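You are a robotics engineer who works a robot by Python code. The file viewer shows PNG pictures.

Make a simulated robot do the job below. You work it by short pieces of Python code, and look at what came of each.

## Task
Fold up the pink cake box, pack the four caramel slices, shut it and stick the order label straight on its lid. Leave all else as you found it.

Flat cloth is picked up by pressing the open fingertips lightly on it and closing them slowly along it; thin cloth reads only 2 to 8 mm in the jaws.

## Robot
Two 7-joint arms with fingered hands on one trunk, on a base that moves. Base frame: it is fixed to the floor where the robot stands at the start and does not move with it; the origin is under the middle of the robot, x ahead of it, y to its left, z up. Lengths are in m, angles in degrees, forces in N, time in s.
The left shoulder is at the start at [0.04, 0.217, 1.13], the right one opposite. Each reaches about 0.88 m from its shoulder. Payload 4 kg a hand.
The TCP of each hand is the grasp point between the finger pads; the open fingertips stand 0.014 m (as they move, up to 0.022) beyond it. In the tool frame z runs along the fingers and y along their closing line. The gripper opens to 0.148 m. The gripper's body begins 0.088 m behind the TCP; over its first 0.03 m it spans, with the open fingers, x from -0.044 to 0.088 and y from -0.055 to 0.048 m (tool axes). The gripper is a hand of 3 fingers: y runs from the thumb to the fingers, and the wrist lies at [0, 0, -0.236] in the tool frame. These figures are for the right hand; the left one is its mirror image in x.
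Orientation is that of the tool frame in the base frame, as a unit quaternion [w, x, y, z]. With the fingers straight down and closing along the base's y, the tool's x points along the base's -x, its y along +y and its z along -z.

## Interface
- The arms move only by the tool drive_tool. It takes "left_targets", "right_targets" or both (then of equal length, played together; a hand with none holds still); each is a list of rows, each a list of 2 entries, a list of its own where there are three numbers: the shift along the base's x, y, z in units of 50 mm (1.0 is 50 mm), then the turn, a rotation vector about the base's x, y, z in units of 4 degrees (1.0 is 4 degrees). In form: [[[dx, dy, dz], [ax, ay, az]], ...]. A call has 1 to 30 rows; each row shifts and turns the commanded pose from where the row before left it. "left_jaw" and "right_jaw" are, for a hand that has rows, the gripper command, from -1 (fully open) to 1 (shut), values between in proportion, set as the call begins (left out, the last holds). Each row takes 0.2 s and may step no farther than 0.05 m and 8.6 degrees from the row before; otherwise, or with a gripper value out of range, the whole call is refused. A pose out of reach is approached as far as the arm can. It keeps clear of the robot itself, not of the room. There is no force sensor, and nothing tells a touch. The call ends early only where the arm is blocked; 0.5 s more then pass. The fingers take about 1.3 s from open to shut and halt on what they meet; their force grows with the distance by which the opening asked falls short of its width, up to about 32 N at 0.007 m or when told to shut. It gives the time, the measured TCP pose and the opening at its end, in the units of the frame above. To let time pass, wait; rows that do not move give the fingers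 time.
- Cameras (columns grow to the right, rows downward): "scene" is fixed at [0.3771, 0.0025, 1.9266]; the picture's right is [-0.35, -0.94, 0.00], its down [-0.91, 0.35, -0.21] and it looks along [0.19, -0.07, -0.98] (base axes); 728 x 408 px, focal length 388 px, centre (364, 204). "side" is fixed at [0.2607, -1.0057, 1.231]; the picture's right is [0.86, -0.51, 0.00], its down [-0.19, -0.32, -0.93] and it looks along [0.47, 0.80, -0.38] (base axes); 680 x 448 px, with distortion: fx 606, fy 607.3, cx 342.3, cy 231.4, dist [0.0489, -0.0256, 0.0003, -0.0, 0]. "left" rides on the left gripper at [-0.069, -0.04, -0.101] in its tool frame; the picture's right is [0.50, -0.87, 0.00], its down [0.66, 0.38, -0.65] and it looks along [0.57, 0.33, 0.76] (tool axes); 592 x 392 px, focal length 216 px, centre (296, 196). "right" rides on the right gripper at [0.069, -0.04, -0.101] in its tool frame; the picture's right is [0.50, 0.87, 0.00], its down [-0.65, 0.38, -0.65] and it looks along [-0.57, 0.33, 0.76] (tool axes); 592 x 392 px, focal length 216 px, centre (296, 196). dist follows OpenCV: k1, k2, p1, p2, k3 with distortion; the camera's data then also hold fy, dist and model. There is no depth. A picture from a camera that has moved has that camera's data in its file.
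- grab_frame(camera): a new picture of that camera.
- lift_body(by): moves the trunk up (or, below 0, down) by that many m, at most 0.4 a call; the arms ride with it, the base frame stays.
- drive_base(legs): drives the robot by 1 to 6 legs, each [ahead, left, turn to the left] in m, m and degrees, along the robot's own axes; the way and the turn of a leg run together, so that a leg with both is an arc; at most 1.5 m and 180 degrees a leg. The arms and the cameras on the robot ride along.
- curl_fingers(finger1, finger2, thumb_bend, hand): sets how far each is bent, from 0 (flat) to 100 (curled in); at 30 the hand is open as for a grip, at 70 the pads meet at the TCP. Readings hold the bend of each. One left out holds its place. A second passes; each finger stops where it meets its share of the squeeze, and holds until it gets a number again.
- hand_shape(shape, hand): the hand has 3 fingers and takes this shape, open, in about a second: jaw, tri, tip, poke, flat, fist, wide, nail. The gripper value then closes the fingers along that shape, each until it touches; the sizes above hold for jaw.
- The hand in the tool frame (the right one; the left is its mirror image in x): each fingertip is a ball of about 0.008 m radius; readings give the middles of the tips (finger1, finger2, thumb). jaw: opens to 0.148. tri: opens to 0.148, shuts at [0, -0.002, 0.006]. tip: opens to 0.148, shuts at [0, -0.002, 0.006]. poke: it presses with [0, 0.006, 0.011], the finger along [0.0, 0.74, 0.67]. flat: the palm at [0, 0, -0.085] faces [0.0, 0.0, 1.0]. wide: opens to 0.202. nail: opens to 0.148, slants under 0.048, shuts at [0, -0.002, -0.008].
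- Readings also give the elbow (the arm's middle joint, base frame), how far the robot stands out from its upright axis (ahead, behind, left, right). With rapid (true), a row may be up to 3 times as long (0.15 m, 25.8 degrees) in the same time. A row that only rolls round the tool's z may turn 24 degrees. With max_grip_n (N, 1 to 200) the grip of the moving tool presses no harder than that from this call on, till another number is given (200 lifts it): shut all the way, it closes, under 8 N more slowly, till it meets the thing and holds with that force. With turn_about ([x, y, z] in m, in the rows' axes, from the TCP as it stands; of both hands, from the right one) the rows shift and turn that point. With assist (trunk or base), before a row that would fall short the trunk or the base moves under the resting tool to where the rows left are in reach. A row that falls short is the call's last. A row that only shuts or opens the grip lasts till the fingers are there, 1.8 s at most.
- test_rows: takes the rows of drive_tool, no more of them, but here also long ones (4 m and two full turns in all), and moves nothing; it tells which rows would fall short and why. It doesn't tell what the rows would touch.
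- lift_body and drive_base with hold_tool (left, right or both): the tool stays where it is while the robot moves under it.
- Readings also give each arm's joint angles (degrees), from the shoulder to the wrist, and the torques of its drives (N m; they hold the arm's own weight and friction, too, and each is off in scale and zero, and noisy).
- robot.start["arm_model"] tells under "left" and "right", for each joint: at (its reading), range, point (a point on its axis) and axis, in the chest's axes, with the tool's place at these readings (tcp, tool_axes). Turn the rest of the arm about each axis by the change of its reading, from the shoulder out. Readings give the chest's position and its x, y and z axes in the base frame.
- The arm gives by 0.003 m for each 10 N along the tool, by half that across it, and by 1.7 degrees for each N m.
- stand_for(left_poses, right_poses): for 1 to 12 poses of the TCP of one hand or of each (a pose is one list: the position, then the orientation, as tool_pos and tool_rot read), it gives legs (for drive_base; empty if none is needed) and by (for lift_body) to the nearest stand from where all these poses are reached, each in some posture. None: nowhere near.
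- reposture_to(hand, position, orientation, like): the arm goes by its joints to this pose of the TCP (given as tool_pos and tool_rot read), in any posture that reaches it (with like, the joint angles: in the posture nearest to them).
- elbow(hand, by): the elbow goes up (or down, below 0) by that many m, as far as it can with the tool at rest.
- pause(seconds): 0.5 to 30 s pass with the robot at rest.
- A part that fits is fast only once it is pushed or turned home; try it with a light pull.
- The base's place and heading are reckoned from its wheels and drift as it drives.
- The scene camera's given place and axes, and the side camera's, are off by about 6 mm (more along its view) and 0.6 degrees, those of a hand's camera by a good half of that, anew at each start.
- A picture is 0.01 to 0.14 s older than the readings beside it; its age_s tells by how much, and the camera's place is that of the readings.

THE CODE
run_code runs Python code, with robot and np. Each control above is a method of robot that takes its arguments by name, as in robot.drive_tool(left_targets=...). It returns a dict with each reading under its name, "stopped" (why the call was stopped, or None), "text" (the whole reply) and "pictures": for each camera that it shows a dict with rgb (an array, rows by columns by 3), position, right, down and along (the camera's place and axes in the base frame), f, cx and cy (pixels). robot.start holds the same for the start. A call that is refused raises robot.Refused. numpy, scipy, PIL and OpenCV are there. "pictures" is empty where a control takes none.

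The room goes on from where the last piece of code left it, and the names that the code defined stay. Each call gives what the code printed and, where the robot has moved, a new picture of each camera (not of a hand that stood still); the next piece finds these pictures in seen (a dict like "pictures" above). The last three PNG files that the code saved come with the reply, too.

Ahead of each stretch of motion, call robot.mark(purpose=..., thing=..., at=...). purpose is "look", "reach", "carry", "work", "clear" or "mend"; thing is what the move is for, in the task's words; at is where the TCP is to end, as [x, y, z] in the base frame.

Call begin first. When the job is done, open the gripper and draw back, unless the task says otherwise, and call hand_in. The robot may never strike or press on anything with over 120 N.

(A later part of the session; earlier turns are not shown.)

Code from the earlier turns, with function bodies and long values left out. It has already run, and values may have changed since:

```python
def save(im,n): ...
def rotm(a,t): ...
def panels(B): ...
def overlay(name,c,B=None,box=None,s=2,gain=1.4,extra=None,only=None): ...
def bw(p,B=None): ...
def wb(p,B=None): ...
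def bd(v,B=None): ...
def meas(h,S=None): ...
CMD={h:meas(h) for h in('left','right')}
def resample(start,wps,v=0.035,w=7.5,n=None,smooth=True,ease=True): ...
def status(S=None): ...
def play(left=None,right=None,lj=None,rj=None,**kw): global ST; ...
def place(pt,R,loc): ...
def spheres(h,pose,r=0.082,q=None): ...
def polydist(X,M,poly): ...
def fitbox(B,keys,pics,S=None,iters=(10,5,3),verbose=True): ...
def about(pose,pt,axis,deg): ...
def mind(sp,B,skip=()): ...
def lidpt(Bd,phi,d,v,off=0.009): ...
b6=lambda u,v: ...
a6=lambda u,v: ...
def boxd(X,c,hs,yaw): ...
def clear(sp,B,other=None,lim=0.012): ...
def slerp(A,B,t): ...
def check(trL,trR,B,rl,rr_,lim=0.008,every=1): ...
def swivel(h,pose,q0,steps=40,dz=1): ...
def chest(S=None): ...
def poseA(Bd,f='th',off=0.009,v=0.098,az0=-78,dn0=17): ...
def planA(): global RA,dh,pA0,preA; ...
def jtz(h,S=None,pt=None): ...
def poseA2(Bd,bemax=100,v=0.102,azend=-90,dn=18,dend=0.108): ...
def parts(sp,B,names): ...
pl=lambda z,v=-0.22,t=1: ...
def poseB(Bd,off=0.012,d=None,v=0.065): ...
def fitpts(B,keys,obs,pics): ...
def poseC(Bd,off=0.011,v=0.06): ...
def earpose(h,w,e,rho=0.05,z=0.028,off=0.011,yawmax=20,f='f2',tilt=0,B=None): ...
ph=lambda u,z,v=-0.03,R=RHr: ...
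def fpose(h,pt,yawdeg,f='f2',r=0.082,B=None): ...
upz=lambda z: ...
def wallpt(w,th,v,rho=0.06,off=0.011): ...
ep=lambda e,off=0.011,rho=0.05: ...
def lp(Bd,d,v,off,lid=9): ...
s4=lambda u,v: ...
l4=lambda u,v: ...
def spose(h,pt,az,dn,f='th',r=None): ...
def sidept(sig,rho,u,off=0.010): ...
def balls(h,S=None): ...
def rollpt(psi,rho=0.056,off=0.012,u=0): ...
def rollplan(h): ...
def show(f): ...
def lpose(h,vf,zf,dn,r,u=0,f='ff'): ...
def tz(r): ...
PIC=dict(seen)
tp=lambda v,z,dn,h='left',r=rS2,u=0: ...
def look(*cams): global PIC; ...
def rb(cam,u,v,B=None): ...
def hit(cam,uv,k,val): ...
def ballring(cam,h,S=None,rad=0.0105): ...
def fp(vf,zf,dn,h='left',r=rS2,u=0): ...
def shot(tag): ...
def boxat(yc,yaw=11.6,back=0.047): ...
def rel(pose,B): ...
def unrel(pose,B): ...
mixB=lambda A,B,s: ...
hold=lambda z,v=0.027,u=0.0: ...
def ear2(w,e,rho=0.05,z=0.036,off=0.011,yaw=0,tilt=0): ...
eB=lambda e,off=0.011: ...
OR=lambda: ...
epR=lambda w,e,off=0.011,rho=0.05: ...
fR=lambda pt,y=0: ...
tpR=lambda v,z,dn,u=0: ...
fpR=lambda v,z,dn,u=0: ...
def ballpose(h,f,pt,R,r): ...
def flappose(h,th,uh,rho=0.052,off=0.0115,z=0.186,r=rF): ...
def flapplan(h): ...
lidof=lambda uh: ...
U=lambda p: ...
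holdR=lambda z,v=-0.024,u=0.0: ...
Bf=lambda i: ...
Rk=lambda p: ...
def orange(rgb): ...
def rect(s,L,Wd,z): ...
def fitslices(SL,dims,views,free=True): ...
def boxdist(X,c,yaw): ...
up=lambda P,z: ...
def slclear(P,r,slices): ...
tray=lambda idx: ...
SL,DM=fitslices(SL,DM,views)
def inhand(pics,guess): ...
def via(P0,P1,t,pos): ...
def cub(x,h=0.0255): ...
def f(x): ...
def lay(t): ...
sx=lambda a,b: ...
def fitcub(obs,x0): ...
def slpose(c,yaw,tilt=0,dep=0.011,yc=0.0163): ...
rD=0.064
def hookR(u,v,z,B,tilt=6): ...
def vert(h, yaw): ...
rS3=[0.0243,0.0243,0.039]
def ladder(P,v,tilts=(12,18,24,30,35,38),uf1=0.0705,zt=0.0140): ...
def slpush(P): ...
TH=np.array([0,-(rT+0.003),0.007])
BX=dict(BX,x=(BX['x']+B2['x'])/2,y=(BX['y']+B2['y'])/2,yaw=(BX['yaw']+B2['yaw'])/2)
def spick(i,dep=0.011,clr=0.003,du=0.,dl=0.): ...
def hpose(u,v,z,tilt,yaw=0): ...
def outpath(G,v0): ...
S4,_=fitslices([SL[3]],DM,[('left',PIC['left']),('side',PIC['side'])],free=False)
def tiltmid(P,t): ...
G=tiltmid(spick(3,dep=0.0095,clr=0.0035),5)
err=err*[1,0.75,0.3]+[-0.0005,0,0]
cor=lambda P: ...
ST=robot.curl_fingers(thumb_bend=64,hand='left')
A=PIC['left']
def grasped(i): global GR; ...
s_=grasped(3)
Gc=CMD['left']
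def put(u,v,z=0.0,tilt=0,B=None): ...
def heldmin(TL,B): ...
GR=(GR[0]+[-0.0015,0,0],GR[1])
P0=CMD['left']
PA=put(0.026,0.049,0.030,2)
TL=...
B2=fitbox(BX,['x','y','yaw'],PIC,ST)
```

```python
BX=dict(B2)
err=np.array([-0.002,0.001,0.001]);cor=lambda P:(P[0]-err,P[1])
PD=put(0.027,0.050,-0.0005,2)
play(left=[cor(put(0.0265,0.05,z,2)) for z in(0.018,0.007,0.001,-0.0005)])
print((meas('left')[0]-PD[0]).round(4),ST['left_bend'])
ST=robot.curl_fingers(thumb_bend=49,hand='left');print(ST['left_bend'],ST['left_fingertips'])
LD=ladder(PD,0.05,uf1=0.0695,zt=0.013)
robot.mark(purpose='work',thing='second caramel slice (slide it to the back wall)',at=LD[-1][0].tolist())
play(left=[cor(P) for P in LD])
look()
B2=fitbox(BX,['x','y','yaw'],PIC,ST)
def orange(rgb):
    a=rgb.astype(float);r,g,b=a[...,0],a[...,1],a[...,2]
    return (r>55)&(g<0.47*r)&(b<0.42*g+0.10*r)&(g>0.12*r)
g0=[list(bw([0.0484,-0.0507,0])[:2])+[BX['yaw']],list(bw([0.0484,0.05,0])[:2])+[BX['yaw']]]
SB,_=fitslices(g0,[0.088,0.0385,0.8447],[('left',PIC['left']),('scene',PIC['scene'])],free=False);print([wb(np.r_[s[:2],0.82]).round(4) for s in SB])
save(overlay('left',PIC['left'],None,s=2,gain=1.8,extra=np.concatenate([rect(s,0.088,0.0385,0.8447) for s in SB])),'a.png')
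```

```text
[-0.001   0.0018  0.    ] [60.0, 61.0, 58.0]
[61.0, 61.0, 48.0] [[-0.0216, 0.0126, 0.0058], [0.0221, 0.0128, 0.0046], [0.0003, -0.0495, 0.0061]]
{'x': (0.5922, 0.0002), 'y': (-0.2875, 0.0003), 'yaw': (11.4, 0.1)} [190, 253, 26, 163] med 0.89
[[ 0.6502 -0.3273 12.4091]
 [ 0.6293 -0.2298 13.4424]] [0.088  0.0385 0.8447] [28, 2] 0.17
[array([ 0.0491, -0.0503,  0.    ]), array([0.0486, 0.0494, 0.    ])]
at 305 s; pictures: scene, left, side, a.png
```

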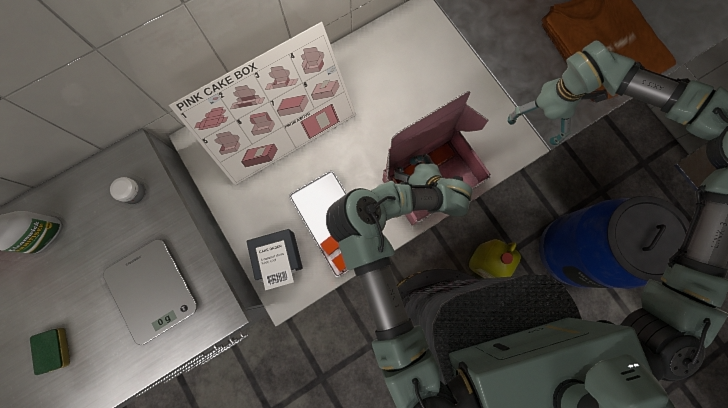

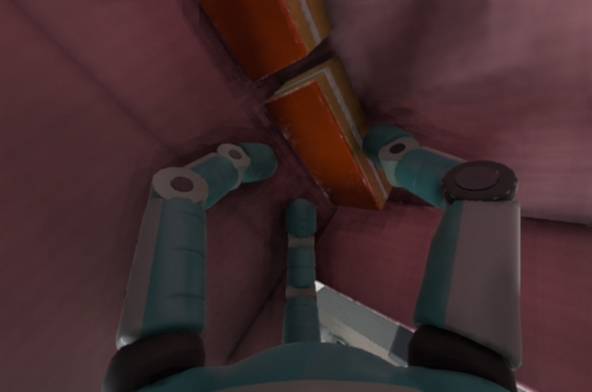

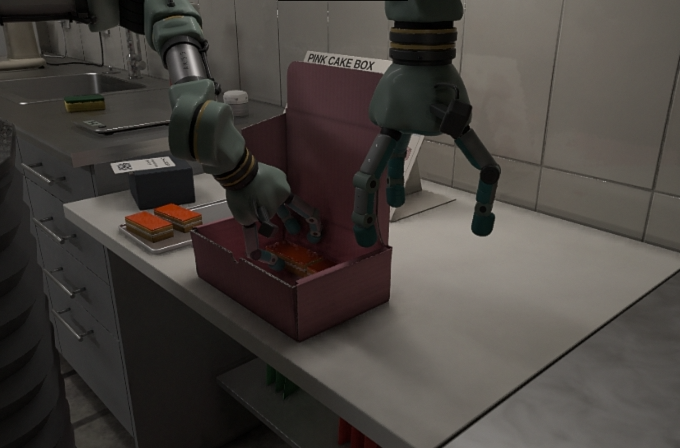

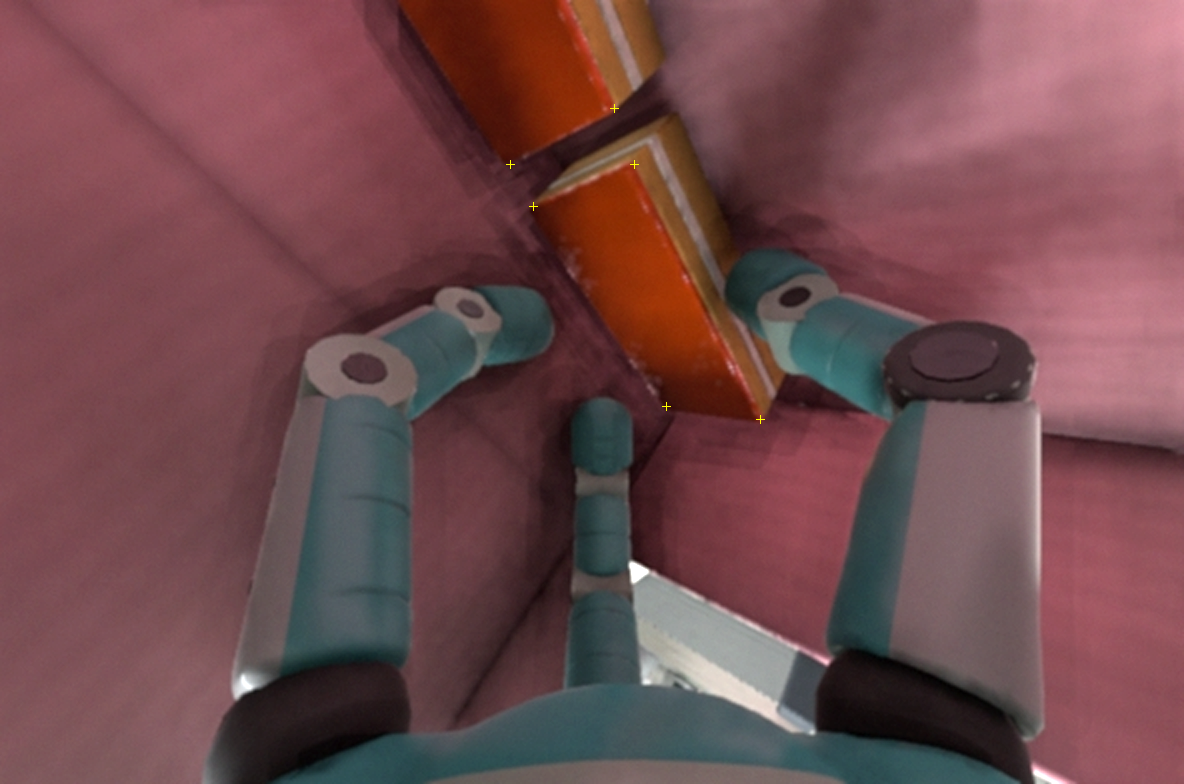

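```python
rT=0.0495;TH=np.array([0,-(rT+0.003),0.007]);rS3o=[0.0243,0.0243,rT]
def gap_pose(back,z,tilt=-3):
    "thumb ball on the middle of the gap between slices 0 and 1 (+back), z over their tops"
    y=np.radians(SL[1][2]);n=np.array([np.cos(y),np.sin(y),0]);l=np.array([-n[1],n[0],0]);c1=np.r_[SL[1][:2],DM[2]];c0=np.r_[SL[0][:2],DM[2]]
    d=(c1-c0)@n;R=rotm(l,-np.radians(tilt))@np.array([l,n,[0,0,-1]]).T
    return place(c1-n*(d/2-back)+[0,0,z],R,TH)
G=gap_pose(0.007,-0.0085);PG=gap_pose(0,0.022)
P0=CMD['left'];q=wb(P0[0])
w=[(P0[0]+bd([-0.012,0,0.022]),slerp(P0[1],hpose(0,0,0,25)[1],0.4)),hpose(q[0]-0.05,0.052,0.118,20),hpose(-0.04,0.085,0.135,10),hpose(-0.056,0.15,0.135,3,3),hpose(-0.04,0.235,0.115,-1,6),up(PG,0.02),PG]
TL=resample(P0,w,v=0.036)
check(TL,None,BX,rS3o,rD,lim=0.012)
for b,z in((0,0.022),(0,0.007),(0.0025,0.001),(0.0055,-0.005),(0.007,-0.0085)): print(b,z,slclear(gap_pose(b,z),rS3o,tray([0,1])))
robot.mark(purpose='reach',thing='third caramel slice',at=G[0].tolist())
play(left=TL)
look()
S12,_=fitslices(SL[:2],DM,[('left',PIC['left']),('side',PIC['side'])],free=False);print(SL[:2])
save(overlay('left',PIC['left'],None,box=(180,20,500,300),s=3,gain=1.2,extra=np.r_[rect(S12[0],*DM),rect(S12[1],*DM),balls('left')]),'a.png')
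save(overlay('side',PIC['side'],None,box=(110,160,230,260),s=8,gain=1.8,extra=np.r_[rect(S12[0],*DM),rect(S12[1],*DM),balls('left')]),'b.png')
status()
```

```text
12 L {'tray': 'f12 19'} R {}
13 L {'tray': 'f12 3'} R {}
N 14 ik 0.0001 0.0002 [  97.   55. -117.  105.  115.  -82.   96.] [ 117.   34. -128.   82.  -90.   87.   54.]
0 0.022 ['th2 13.8', 'th2 12.5']
0 0.007 ['th2 2.8', 'th2 0.2']
0.0025 0.001 ['th2 3.3', 'th2 -4.4']
0.0055 -0.005 ['th2 4.2', 'th2 -7.4']
0.007 -0.0085 ['th2 4.4', 'th2 -8.9']
[[ 0.4683  0.0171 15.6335]
 [ 0.5244  0.0331 19.1872]] [0.088  0.0388 0.8449] [54, 64] 0.54
[[ 0.4684  0.0164 17.9902]
 [ 0.5253  0.0325 19.5544]]
t 309.3 stopped: None
left pos [0.5438 0.0417 0.8711] err mm [-3.5  1.4 -0. ] deg 0.2 open 0.0486 bend [61.0, 61.0, 49.0] 
   q [96.9, 56.2, -116.7, 107.2, 113.9, -82.1, 97.6] tq [14.11, -1.38, 5.72, 0.07, 0.04, -0.11, 0.09] 
   tips(box) [[0.0354, 0.3129, 0.0447], [0.0298, 0.3562, 0.0458], [-0.0265, 0.327, 0.0481]]
right pos [ 0.6092 -0.5522  1.0158] err mm [-1.3  5.4  0.8] deg 0.5 open 0.111 bend [40.0, 40.0, 40.0] 
   q [117.2, 34.9, -128.1, 83.1, -89.9, 86.6, 55.3] tq [17.97, -2.6, 5.65, -1.88, -0.06, 0.08, -0.07] 
   tips(box) [[-0.1003, -0.2613, 0.1903], [-0.0054, -0.2068, 0.1893], [-0.0054, -0.3171, 0.1903]]
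at 309 s; pictures: scene, left, side, a.png, b.png
```

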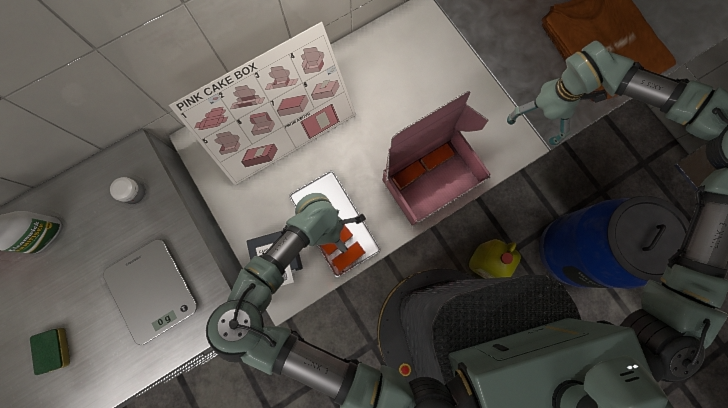

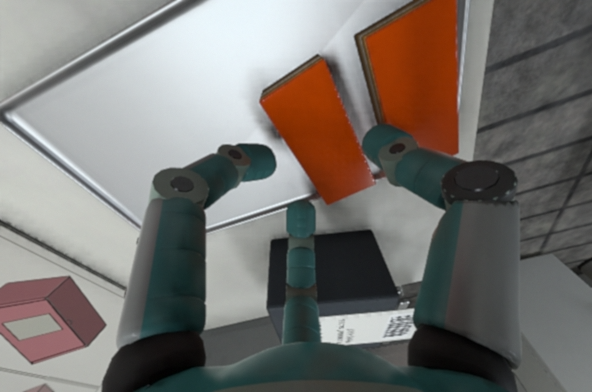

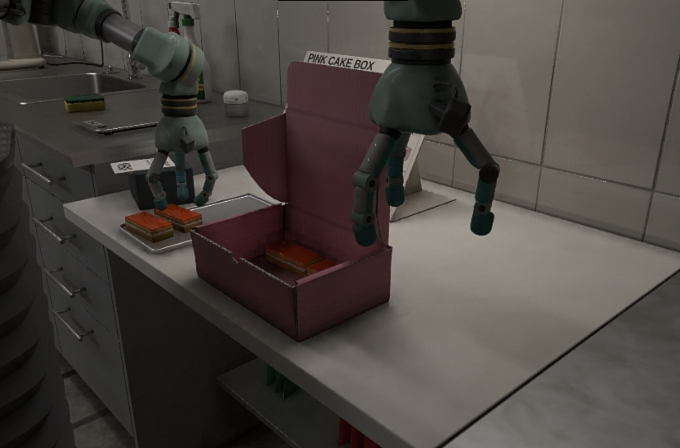

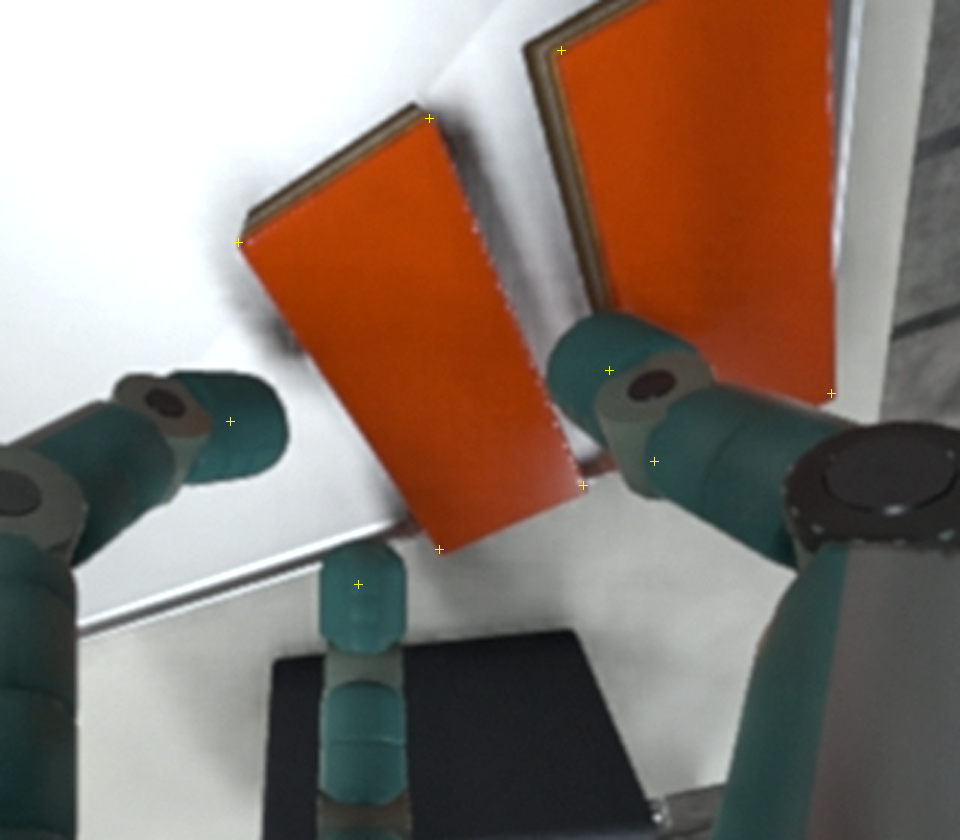

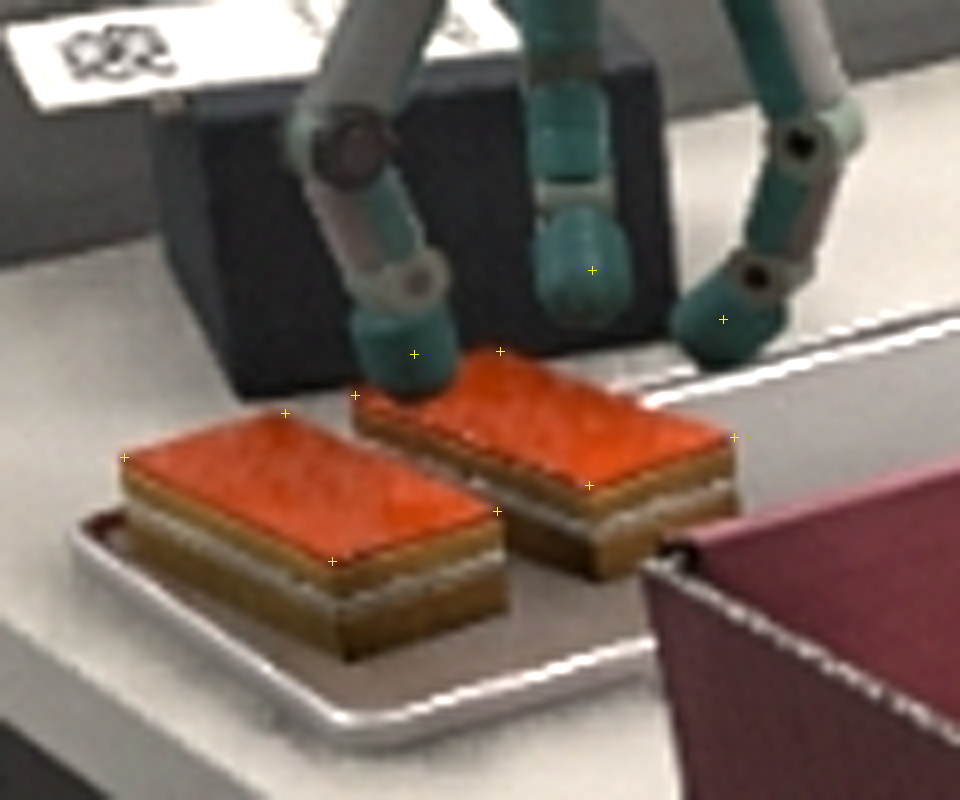

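```python
SL[:2]=(SL[:2]+S12)/2
rT=0.048;TH=np.array([0,-(rT+0.003),0.007]);rS3o=[0.0243,0.0243,rT]
err=(meas('left')[0]-CMD['left'][0])*[0.9,0.8,0.5];cor=lambda P:(P[0]-err,P[1])
path=[gap_pose(b,z) for b,z in((-0.001,0.013),(-0.0005,0.0065),(0.002,0.0015),(0.0045,-0.0035),(0.0065,-0.0085))]
play(left=[cor(P) for P in path])
print('at',(meas('left')[0]-path[-1][0]).round(4),ST['left_bend'],ST['left_fingertips'])
look('left');A0=PIC['left']
ST=robot.curl_fingers(thumb_bend=64,hand='left');print(ST['left_bend'],ST['left_fingertips'])
look('left','side');A=PIC['left']
y=np.radians(SL[1][2]);SL[1][:2]+=0.014*np.array([np.cos(y),np.sin(y)])
s_=grasped(1)
save(np.hstack([overlay('left',c,None,box=(200,30,440,270),s=3,gain=1.3,extra=e) for c,e in((A0,None),(A,rect(s_,*DM)))]),'a.png')
```

```text
at [0.0004 0.0004 0.001 ] [61.0, 61.0, 49.0] [[-0.0216, 0.0126, 0.0058], [0.0221, 0.0128, 0.0046], [0.0007, -0.047, 0.0055]]
[60.0, 60.0, 58.0] [[-0.0221, 0.0139, 0.0068], [0.0216, 0.0137, 0.0072], [0.0, -0.0372, 0.0097]]
[[ 0.54    0.0415 17.4436]] [0.088  0.0388 0.8449] [27] 0.4
in hand [ 0.0032 -0.009   0.0235]
at 312 s; pictures: scene, left, side, a.png
```

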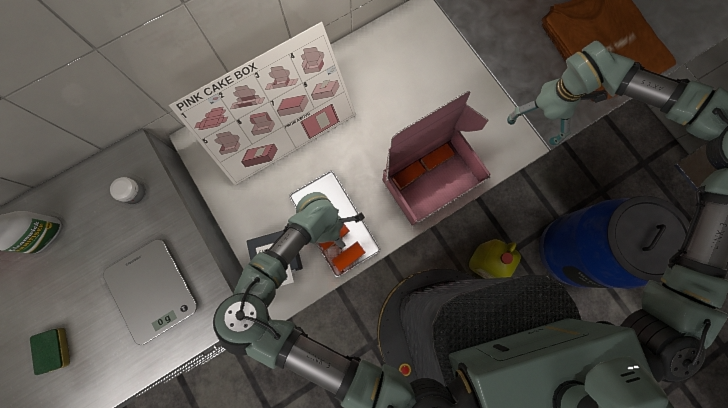

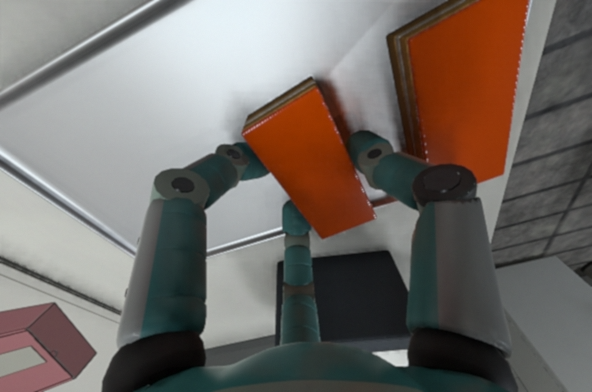

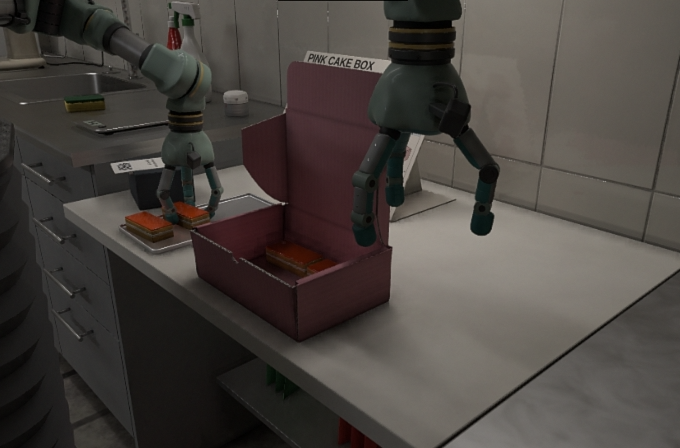

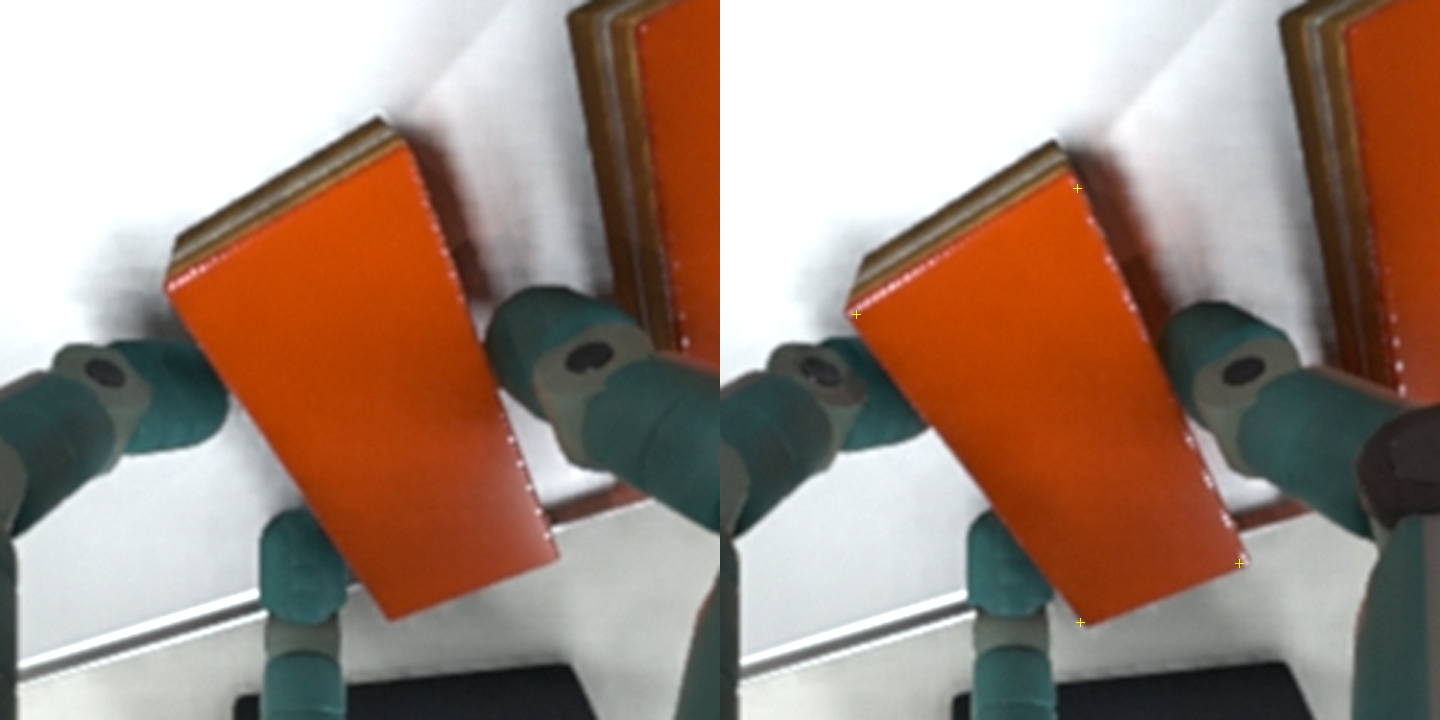

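```python
GR=(GR[0]+[-0.002,-0.0012,0],GR[1])
P0=CMD['left'];PA=put(-0.021,-0.050,0.036)
TL=resample(P0,[up(P0,0.03),(P0[0]+[-0.012,-0.015,0.08],P0[1]),put(-0.055,0.22,0.122),put(-0.068,0.15,0.125),put(-0.055,0.06,0.122),put(-0.026,-0.03,0.105),put(-0.021,-0.049,0.07),PA],v=0.033)
check(TL,None,BX,rS3,rD,lim=0.012);heldmin(TL,BX)
inbox=lambda:[(np.r_[s[:2],0.82],s[2]) for s in SB]
for u in(-0.019,-0.022,-0.025):
    P=put(u,-0.05,0);print(u,clear(spheres('left',P,rS3o),BX,None,0.012),slclear(P,rS3o,inbox()))
robot.mark(purpose='carry',thing='third caramel slice into the cake box',at=put(-0.021,-0.05,0)[0].tolist())
play(left=TL)
look()
B2=fitbox(BX,['x','y','yaw'],PIC,ST)
save(overlay('left',PIC['left'],B2,s=2,gain=1.5,extra=np.concatenate([rect(s,0.088,0.0385,0.8447) for s in SB])),'o_l.png')
status()
```

```text
0 L {'tray': 'f12 -6'} R {}
1 L {'tray': 'f12 21'} R {}
N 18 ik 0.0001 0.0002 [  91.   -2. -111.   65.  129.  -86.  108.] [ 116.   34. -128.   82.  -90.   87.   55.]
['oL 157', 'fL 146', 'fL 127', 'fL 104', 'fL 81', 'fL 66', 'fL 63', 'oL 49', 'F 45', 'F 44', 'F 44', 'F 43', 'F 43', 'F 44', 'F 44', 'iR 29', 'iR 22', 'iR 20']
-0.019 {'base': 'f22 4', 'F': 'th0 6', 'iR': 'f10 6', 'table': 'f22 7'} ['f11 6.6', 'f21 18.1']
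-0.022 {'base': 'f22 4', 'F': 'th0 3', 'iR': 'f10 6', 'table': 'f22 7'} ['f11 9.5', 'f21 19.9']
-0.025 {'base': 'f22 4', 'F': 'th0 0', 'iR': 'f10 6', 'table': 'f22 7'} ['f11 12.4', 'f21 22.0']
{'x': (0.5926, 0.0002), 'y': (-0.2899, 0.0002), 'yaw': (11.4, 0.1)} [148, 246, 46, 165] med 0.71
t 316.7 stopped: None
left pos [ 0.5912 -0.3371  0.8806] err mm [-1.8  2.6  1.8] deg 0.3 open 0.0405 bend [60.0, 61.0, 58.0] 
   q [92.9, -0.7, -111.5, 69.1, 128.5, -84.2, 109.6] tq [20.46, 0.15, 5.3, -0.79, 0.22, -0.2, 0.01] 
   tips(box) [[0.0028, -0.0701, 0.0534], [0.0024, -0.0268, 0.053], [-0.0497, -0.0491, 0.0528]]
right pos [ 0.61   -0.5534  1.0157] err mm [-0.5  4.2  0.7] deg 0.3 open 0.111 bend [40.0, 40.0, 40.0] 
   q [117.3, 34.9, -128.1, 83.3, -90.0, 86.6, 55.5] tq [17.69, -1.85, 5.41, -1.83, -0.08, 0.12, -0.08] 
   tips(box) [[-0.0998, -0.2626, 0.1902], [-0.0048, -0.2081, 0.1894], [-0.0049, -0.3184, 0.1899]]
at 317 s; pictures: scene, left, side, o_l.png
```

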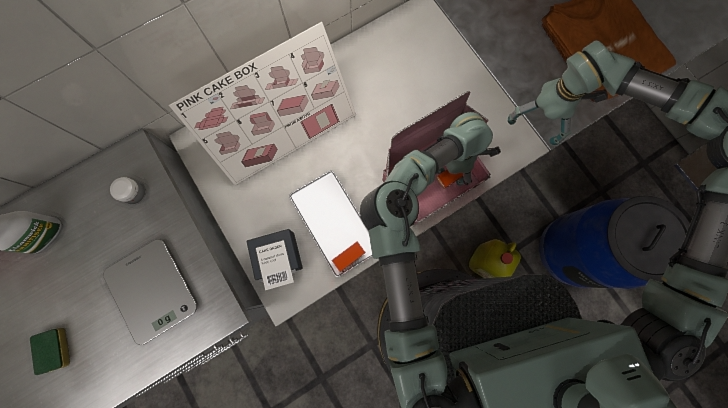

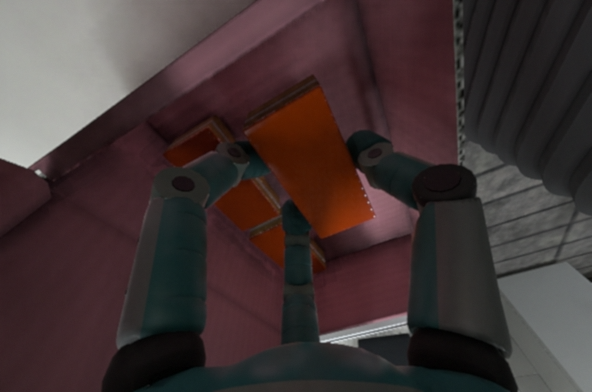

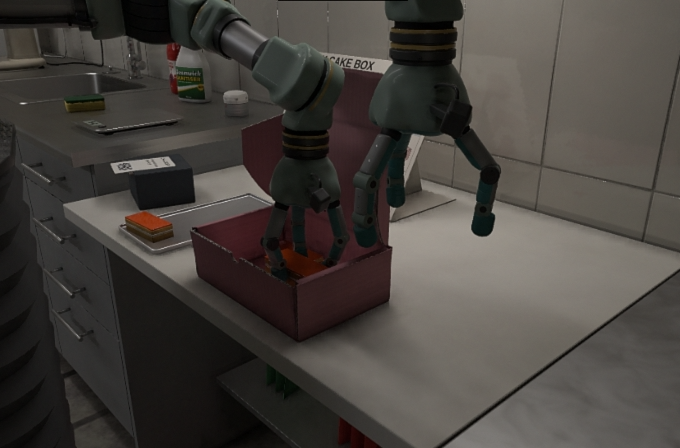

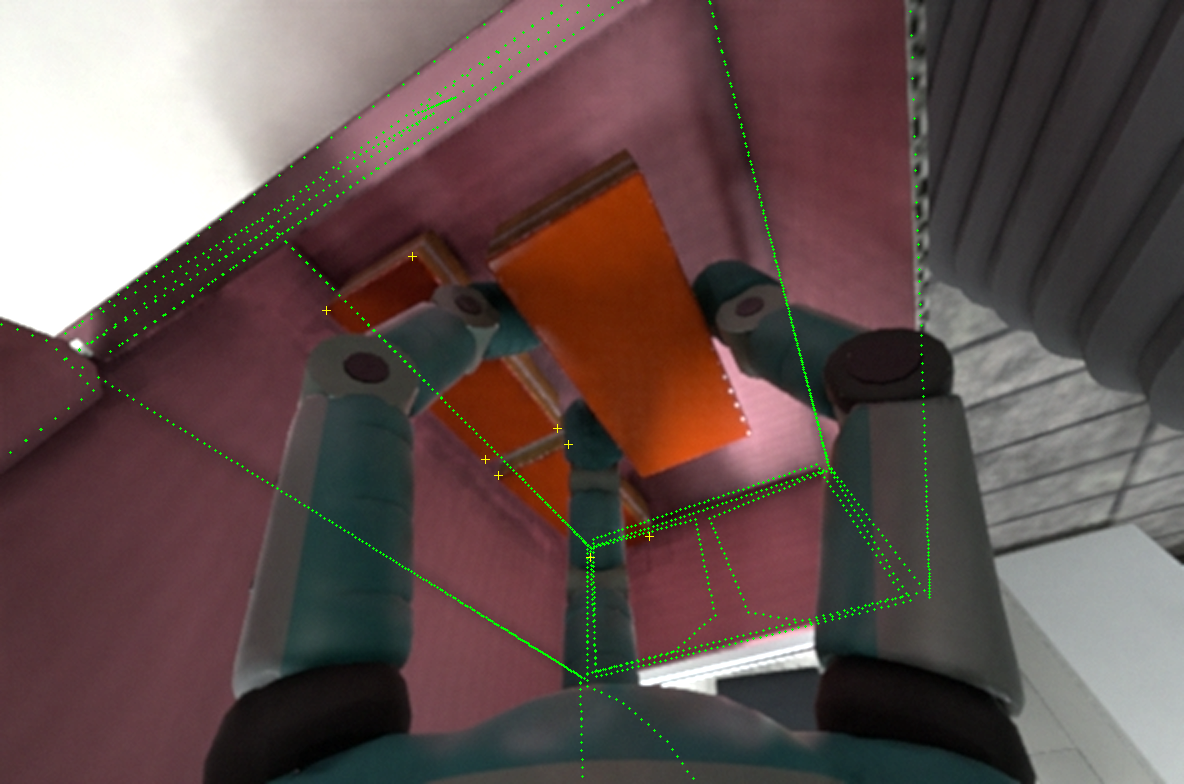

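```python
BX=dict(BX,x=(BX['x']+B2['x'])/2,y=(BX['y']+B2['y'])/2,yaw=(BX['yaw']+B2['yaw'])/2)
err=np.array([-0.002,0.002,0.001]);cor=lambda P:(P[0]-err,P[1])
PD=put(-0.0185,-0.050,-0.0005)
play(left=[cor(put(-0.0185,-0.05,z)) for z in(0.022,0.009,0.002,-0.0005)])
print((meas('left')[0]-PD[0]).round(4),ST['left_bend'])
ST=robot.curl_fingers(thumb_bend=49,hand='left');print(ST['left_bend'],ST['left_fingertips'])
look('left');A=PIC['left']
G=tiltmid(spick(0,dep=0.0095,clr=0.0045),-4)
P0=CMD['left']
w=[(P0[0]+bd([0.003,0,0.012]),P0[1]),(P0[0]+bd([0.003,0.002,0.05]),P0[1]),hpose(-0.012,-0.035,0.118,-3),hpose(-0.045,0.06,0.135,-3),hpose(-0.06,0.15,0.132,-3,2),hpose(-0.06,0.24,0.11,-3,4),up(G,0.05),up(G,0.03)]
TL=resample(P0,w,v=0.036)
check(TL,None,BX,rS3o,rD,lim=0.006)
robot.mark(purpose='reach',thing='fourth caramel slice',at=G[0].tolist())
play(left=TL)
look()
S1,_=fitslices(SL[:1],DM,[('left',PIC['left']),('side',PIC['side'])],free=False);print(SL[0])
save(np.hstack([overlay('left',A,None,box=(150,20,470,300),s=2,gain=1.8),overlay('left',PIC['left'],None,box=(150,20,470,300),s=2,gain=1.2,extra=np.r_[rect(S1[0],*DM),balls('left')])]),'a.png')
status()
```

```text
[-0.0011 -0.0007  0.0002] [60.0, 61.0, 58.0]
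[61.0, 61.0, 49.0] [[-0.0211, 0.0131, 0.0058], [0.0213, 0.0117, 0.0058], [-0.0001, -0.0478, 0.0061]]
13 L {'tray': 'f12 20'} R {}
14 L {'tray': 'f12 4'} R {}
N 15 ik 0.0 0.0002 [  99.   58. -120.  119.  110.  -81.  105.] [ 117.   34. -128.   82.  -90.   87.   54.]
[[ 0.4687  0.0166 16.1507]] [0.088  0.0388 0.8449] [33, 32] 0.52
[ 0.4684  0.0168 16.8118]
t 323.7 stopped: None
left pos [0.4854 0.024  0.8717] err mm [-0.7  1.9  0.2] deg 0.4 open 0.0481 bend [61.0, 61.0, 49.0] 
   q [98.0, 58.9, -119.0, 120.2, 109.7, -81.6, 105.3] tq [12.66, -1.43, 5.19, 0.97, 0.2, -0.21, -0.03] 
   tips(box) [[-0.0271, 0.3082, 0.0451], [-0.0323, 0.3503, 0.0449], [-0.0888, 0.3235, 0.0488]]
right pos [ 0.611  -0.5527  1.0163] err mm [0.5 4.9 1.3] deg 0.5 open 0.111 bend [40.0, 40.0, 40.0] 
   q [117.0, 34.9, -128.1, 83.1, -90.0, 86.4, 55.5] tq [17.45, -1.84, 5.52, -1.71, -0.13, 0.02, -0.05] 
   tips(box) [[-0.098, -0.2615, 0.1908], [-0.0032, -0.2067, 0.1898], [-0.003, -0.317, 0.1908]]
at 324 s; pictures: scene, left, side, a.png
```

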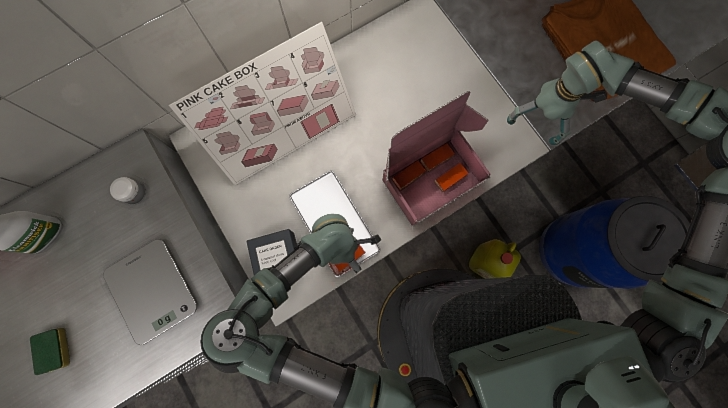

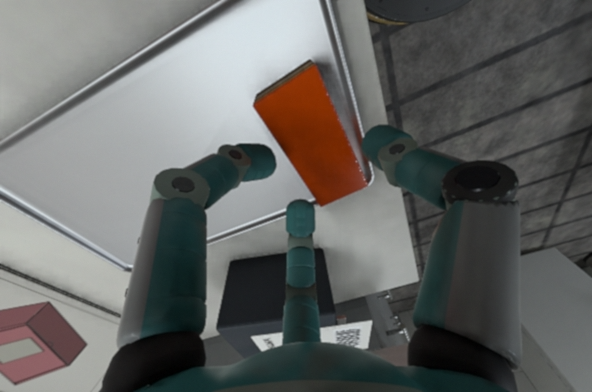

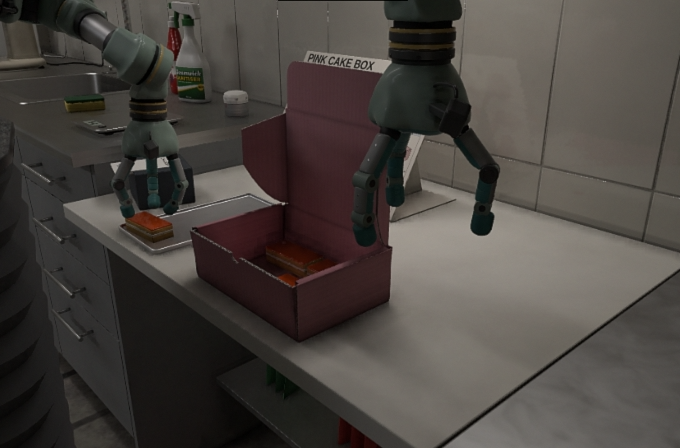

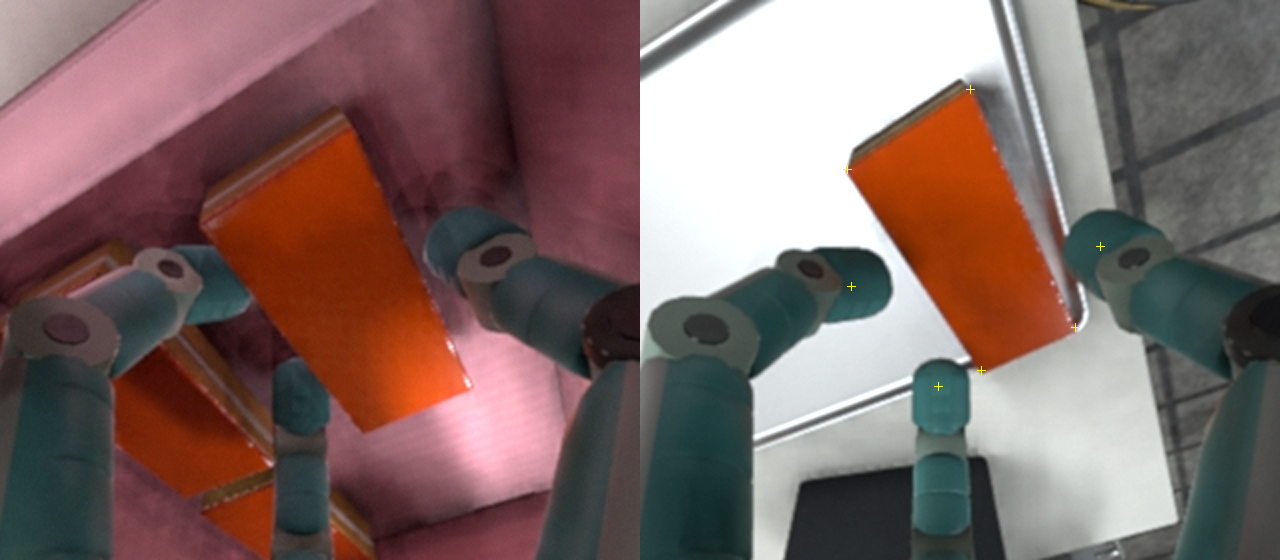

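```python
SL[0]=S1[0]
G=tiltmid(spick(0,dep=0.009,clr=0.0035),-4)
err=(meas('left')[0]-CMD['left'][0])*[1,0.8,0.5]+[-0.0008,0,0];cor=lambda P:(P[0]-err,P[1])
play(left=[cor(up(G,0.018)),cor(up(G,0.006)),cor(G)])
print('at',(meas('left')[0]-G[0]).round(4),ST['left_bend'])
ST=robot.curl_fingers(thumb_bend=64,hand='left');print(ST['left_bend'],ST['left_fingertips'])
look('left','side');A=PIC['left']
y=np.radians(SL[0][2]);SL[0][:2]+=0.0035*np.array([np.cos(y),np.sin(y)])
s_=grasped(0)
save(overlay('left',A,None,box=(200,30,440,270),s=3,gain=1.3,extra=rect(s_,*DM)),'a.png')
```

```text
at [-0.0019 -0.0001  0.0004] [61.0, 61.0, 49.0]
[60.0, 61.0, 58.0] [[-0.0222, 0.0124, 0.0061], [0.0211, 0.0133, 0.0063], [0.0, -0.0379, 0.0095]]
[[ 0.4724  0.0179 15.3479]] [0.088  0.0388 0.8449] [31] 0.36
in hand [-0.0001 -0.0102  0.024 ]
at 326 s; pictures: scene, left, side, a.png
```

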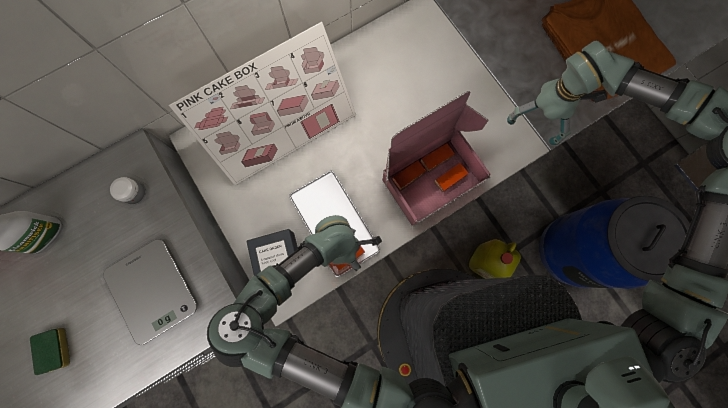

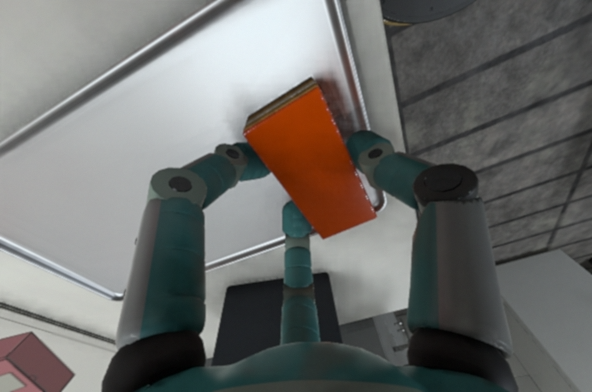

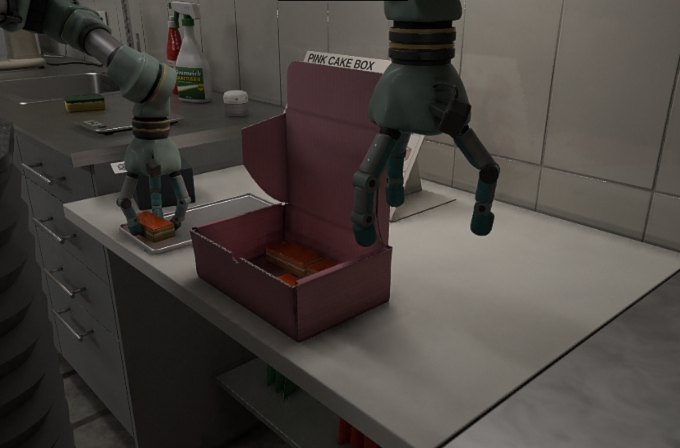

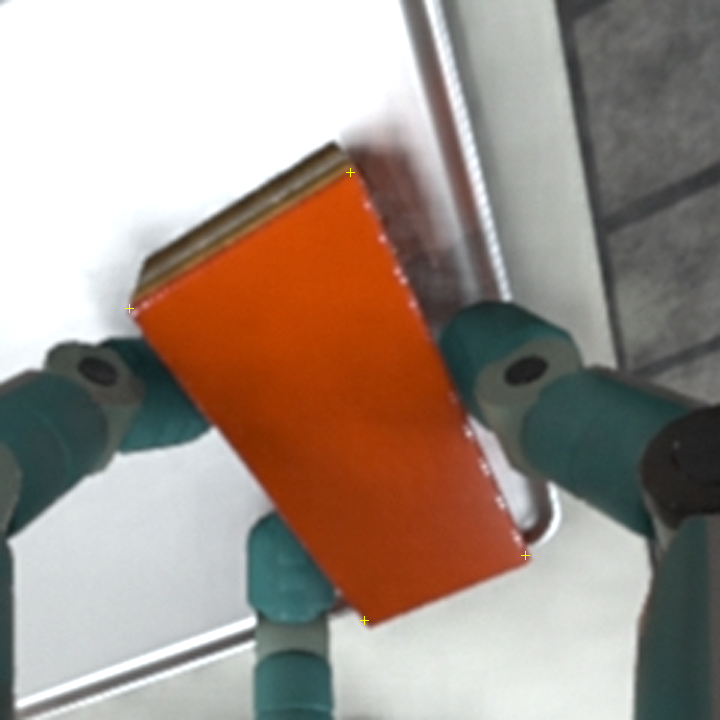

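```python
P0=CMD['left'];PA=put(-0.0185,0.049,0.036)
TL=resample(P0,[up(P0,0.03),(P0[0]+[0.002,-0.015,0.08],P0[1]),put(-0.068,0.22,0.122),put(-0.066,0.15,0.125),put(-0.045,0.08,0.12),put(-0.021,0.052,0.095),put(-0.0185,0.049,0.07),PA],v=0.033)
check(TL,None,BX,rS3,rD,lim=0.012);heldmin(TL,BX)
P=put(-0.0185,0.05,0);print(clear(spheres('left',P,rS3o),BX,None,0.012),slclear(P,rS3o,inbox()))
robot.mark(purpose='carry',thing='fourth caramel slice into the cake box',at=P[0].tolist())
play(left=TL)
look()
B2=fitbox(BX,['x','y','yaw'],PIC,ST)
save(overlay('left',PIC['left'],B2,s=2,gain=1.5,extra=np.concatenate([rect(s,0.088,0.0385,0.8447) for s in list(SB)+[list(bw([-0.0185,-0.05,0])[:2])+[BX['yaw']]]])),'o_l.png')
status()
```

```text
0 L {'tray': 'f12 -4'} R {}
1 L {'tray': 'f12 24'} R {}
N 14 ik 0.0 0.0 [  93.   14. -112.   85.  124.  -82.  109.] [ 116.   34. -128.   81.  -89.   87.   54.]
['oL 150', 'oL 144', 'fL 129', 'fL 106', 'oL 83', 'oL 63', 'oL 48', 'F 44', 'F 44', 'oL 41', 'iL 27', 'iL 17', 'iL 21', 'iL 21']
{'base': 'f22 4', 'F': 'th0 8', 'eBL': 'f20 11', 'iL': 'f20 5', 'table': 'f22 7'} ['f11 16.8', 'f21 5.0']
{'x': (0.5922, 0.0002), 'y': (-0.2878, 0.0002), 'yaw': (11.7, 0.1)} [274, 232, 28, 166] med 0.66
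t 330.0 stopped: None
left pos [ 0.573  -0.2386  0.8814] err mm [-2.9  3.3  2.3] deg 0.4 open 0.0406 bend [61.0, 61.0, 58.0] 
   q [95.0, 15.4, -112.8, 88.7, 123.2, -80.5, 110.3] tq [18.75, 0.71, 6.03, -1.14, 0.15, -0.18, -0.05] 
   tips(box) [[0.0037, 0.0316, 0.0563], [0.0036, 0.0745, 0.0544], [-0.0489, 0.0524, 0.054]]
right pos [ 0.6096 -0.5541  1.0146] err mm [-0.9  3.5 -0.4] deg 0.3 open 0.111 bend [40.0, 40.0, 40.0] 
   q [117.1, 35.0, -128.1, 83.4, -90.0, 86.4, 55.6] tq [17.79, -1.82, 5.34, -1.7, -0.11, 0.13, -0.03] 
   tips(box) [[-0.0997, -0.2626, 0.1891], [-0.0049, -0.2078, 0.1883], [-0.0046, -0.3181, 0.1888]]
at 330 s; pictures: scene, left, side, o_l.png
```

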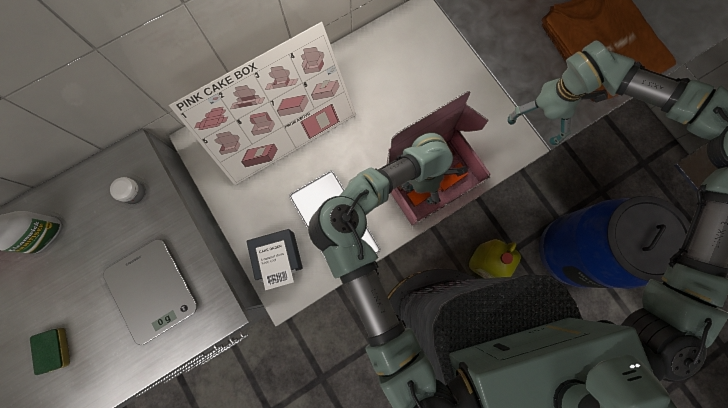

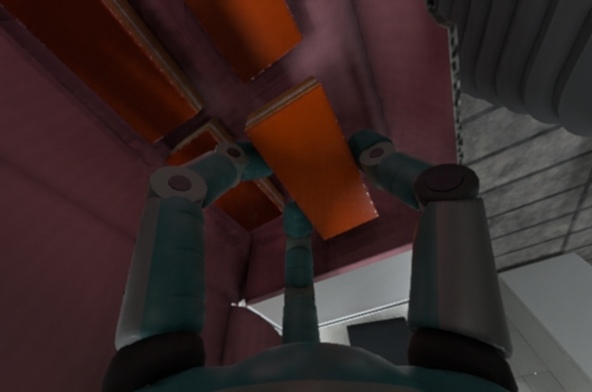

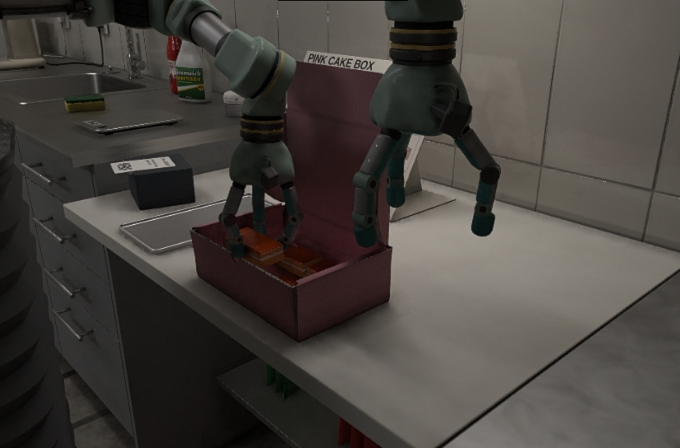

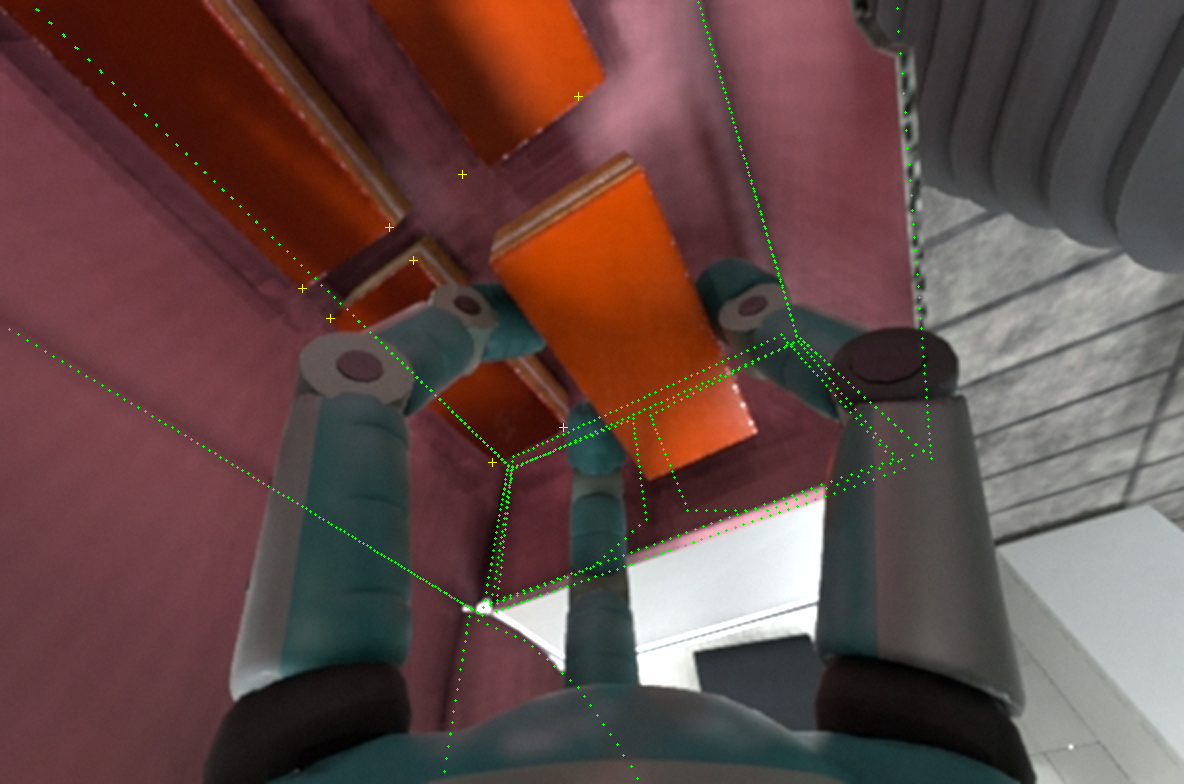

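```python
err=np.array([-0.0028,0.0025,0.0012]);cor=lambda P:(P[0]-err,P[1])
PD=put(-0.0185,0.049,-0.0005)
play(left=[cor(put(-0.0185,0.049,z)) for z in(0.022,0.009,0.002,-0.0005)])
print((meas('left')[0]-PD[0]).round(4),ST['left_bend'])
ST=robot.curl_fingers(thumb_bend=49,hand='left');print(ST['left_bend'],ST['left_fingertips'])
look()
BX=fitbox(BX,['x','y','yaw','B','lid'],PIC,ST)
save(overlay('left',PIC['left'],None,s=2,gain=1.6),'o_l.png')
save(overlay('side',PIC['side'],BX,box=(170,40,420,350),s=3,gain=1.8),'o_side.png')
```

```text
[-0.0002 -0.0017 -0.    ] [61.0, 61.0, 58.0]
[61.0, 61.0, 50.0] [[-0.0207, 0.0123, 0.006], [0.0217, 0.0117, 0.0058], [-0.0001, -0.0484, 0.007]]
{'x': (0.5921, 0.0002), 'y': (-0.2874, 0.0003), 'yaw': (11.4, 0.1), 'B': (85.7, 0.4), 'lid': (4.5, 0.6)} [291, 235, 35, 161] med 0.70
at 333 s; pictures: scene, left, side, o_l.png, o_side.png
```

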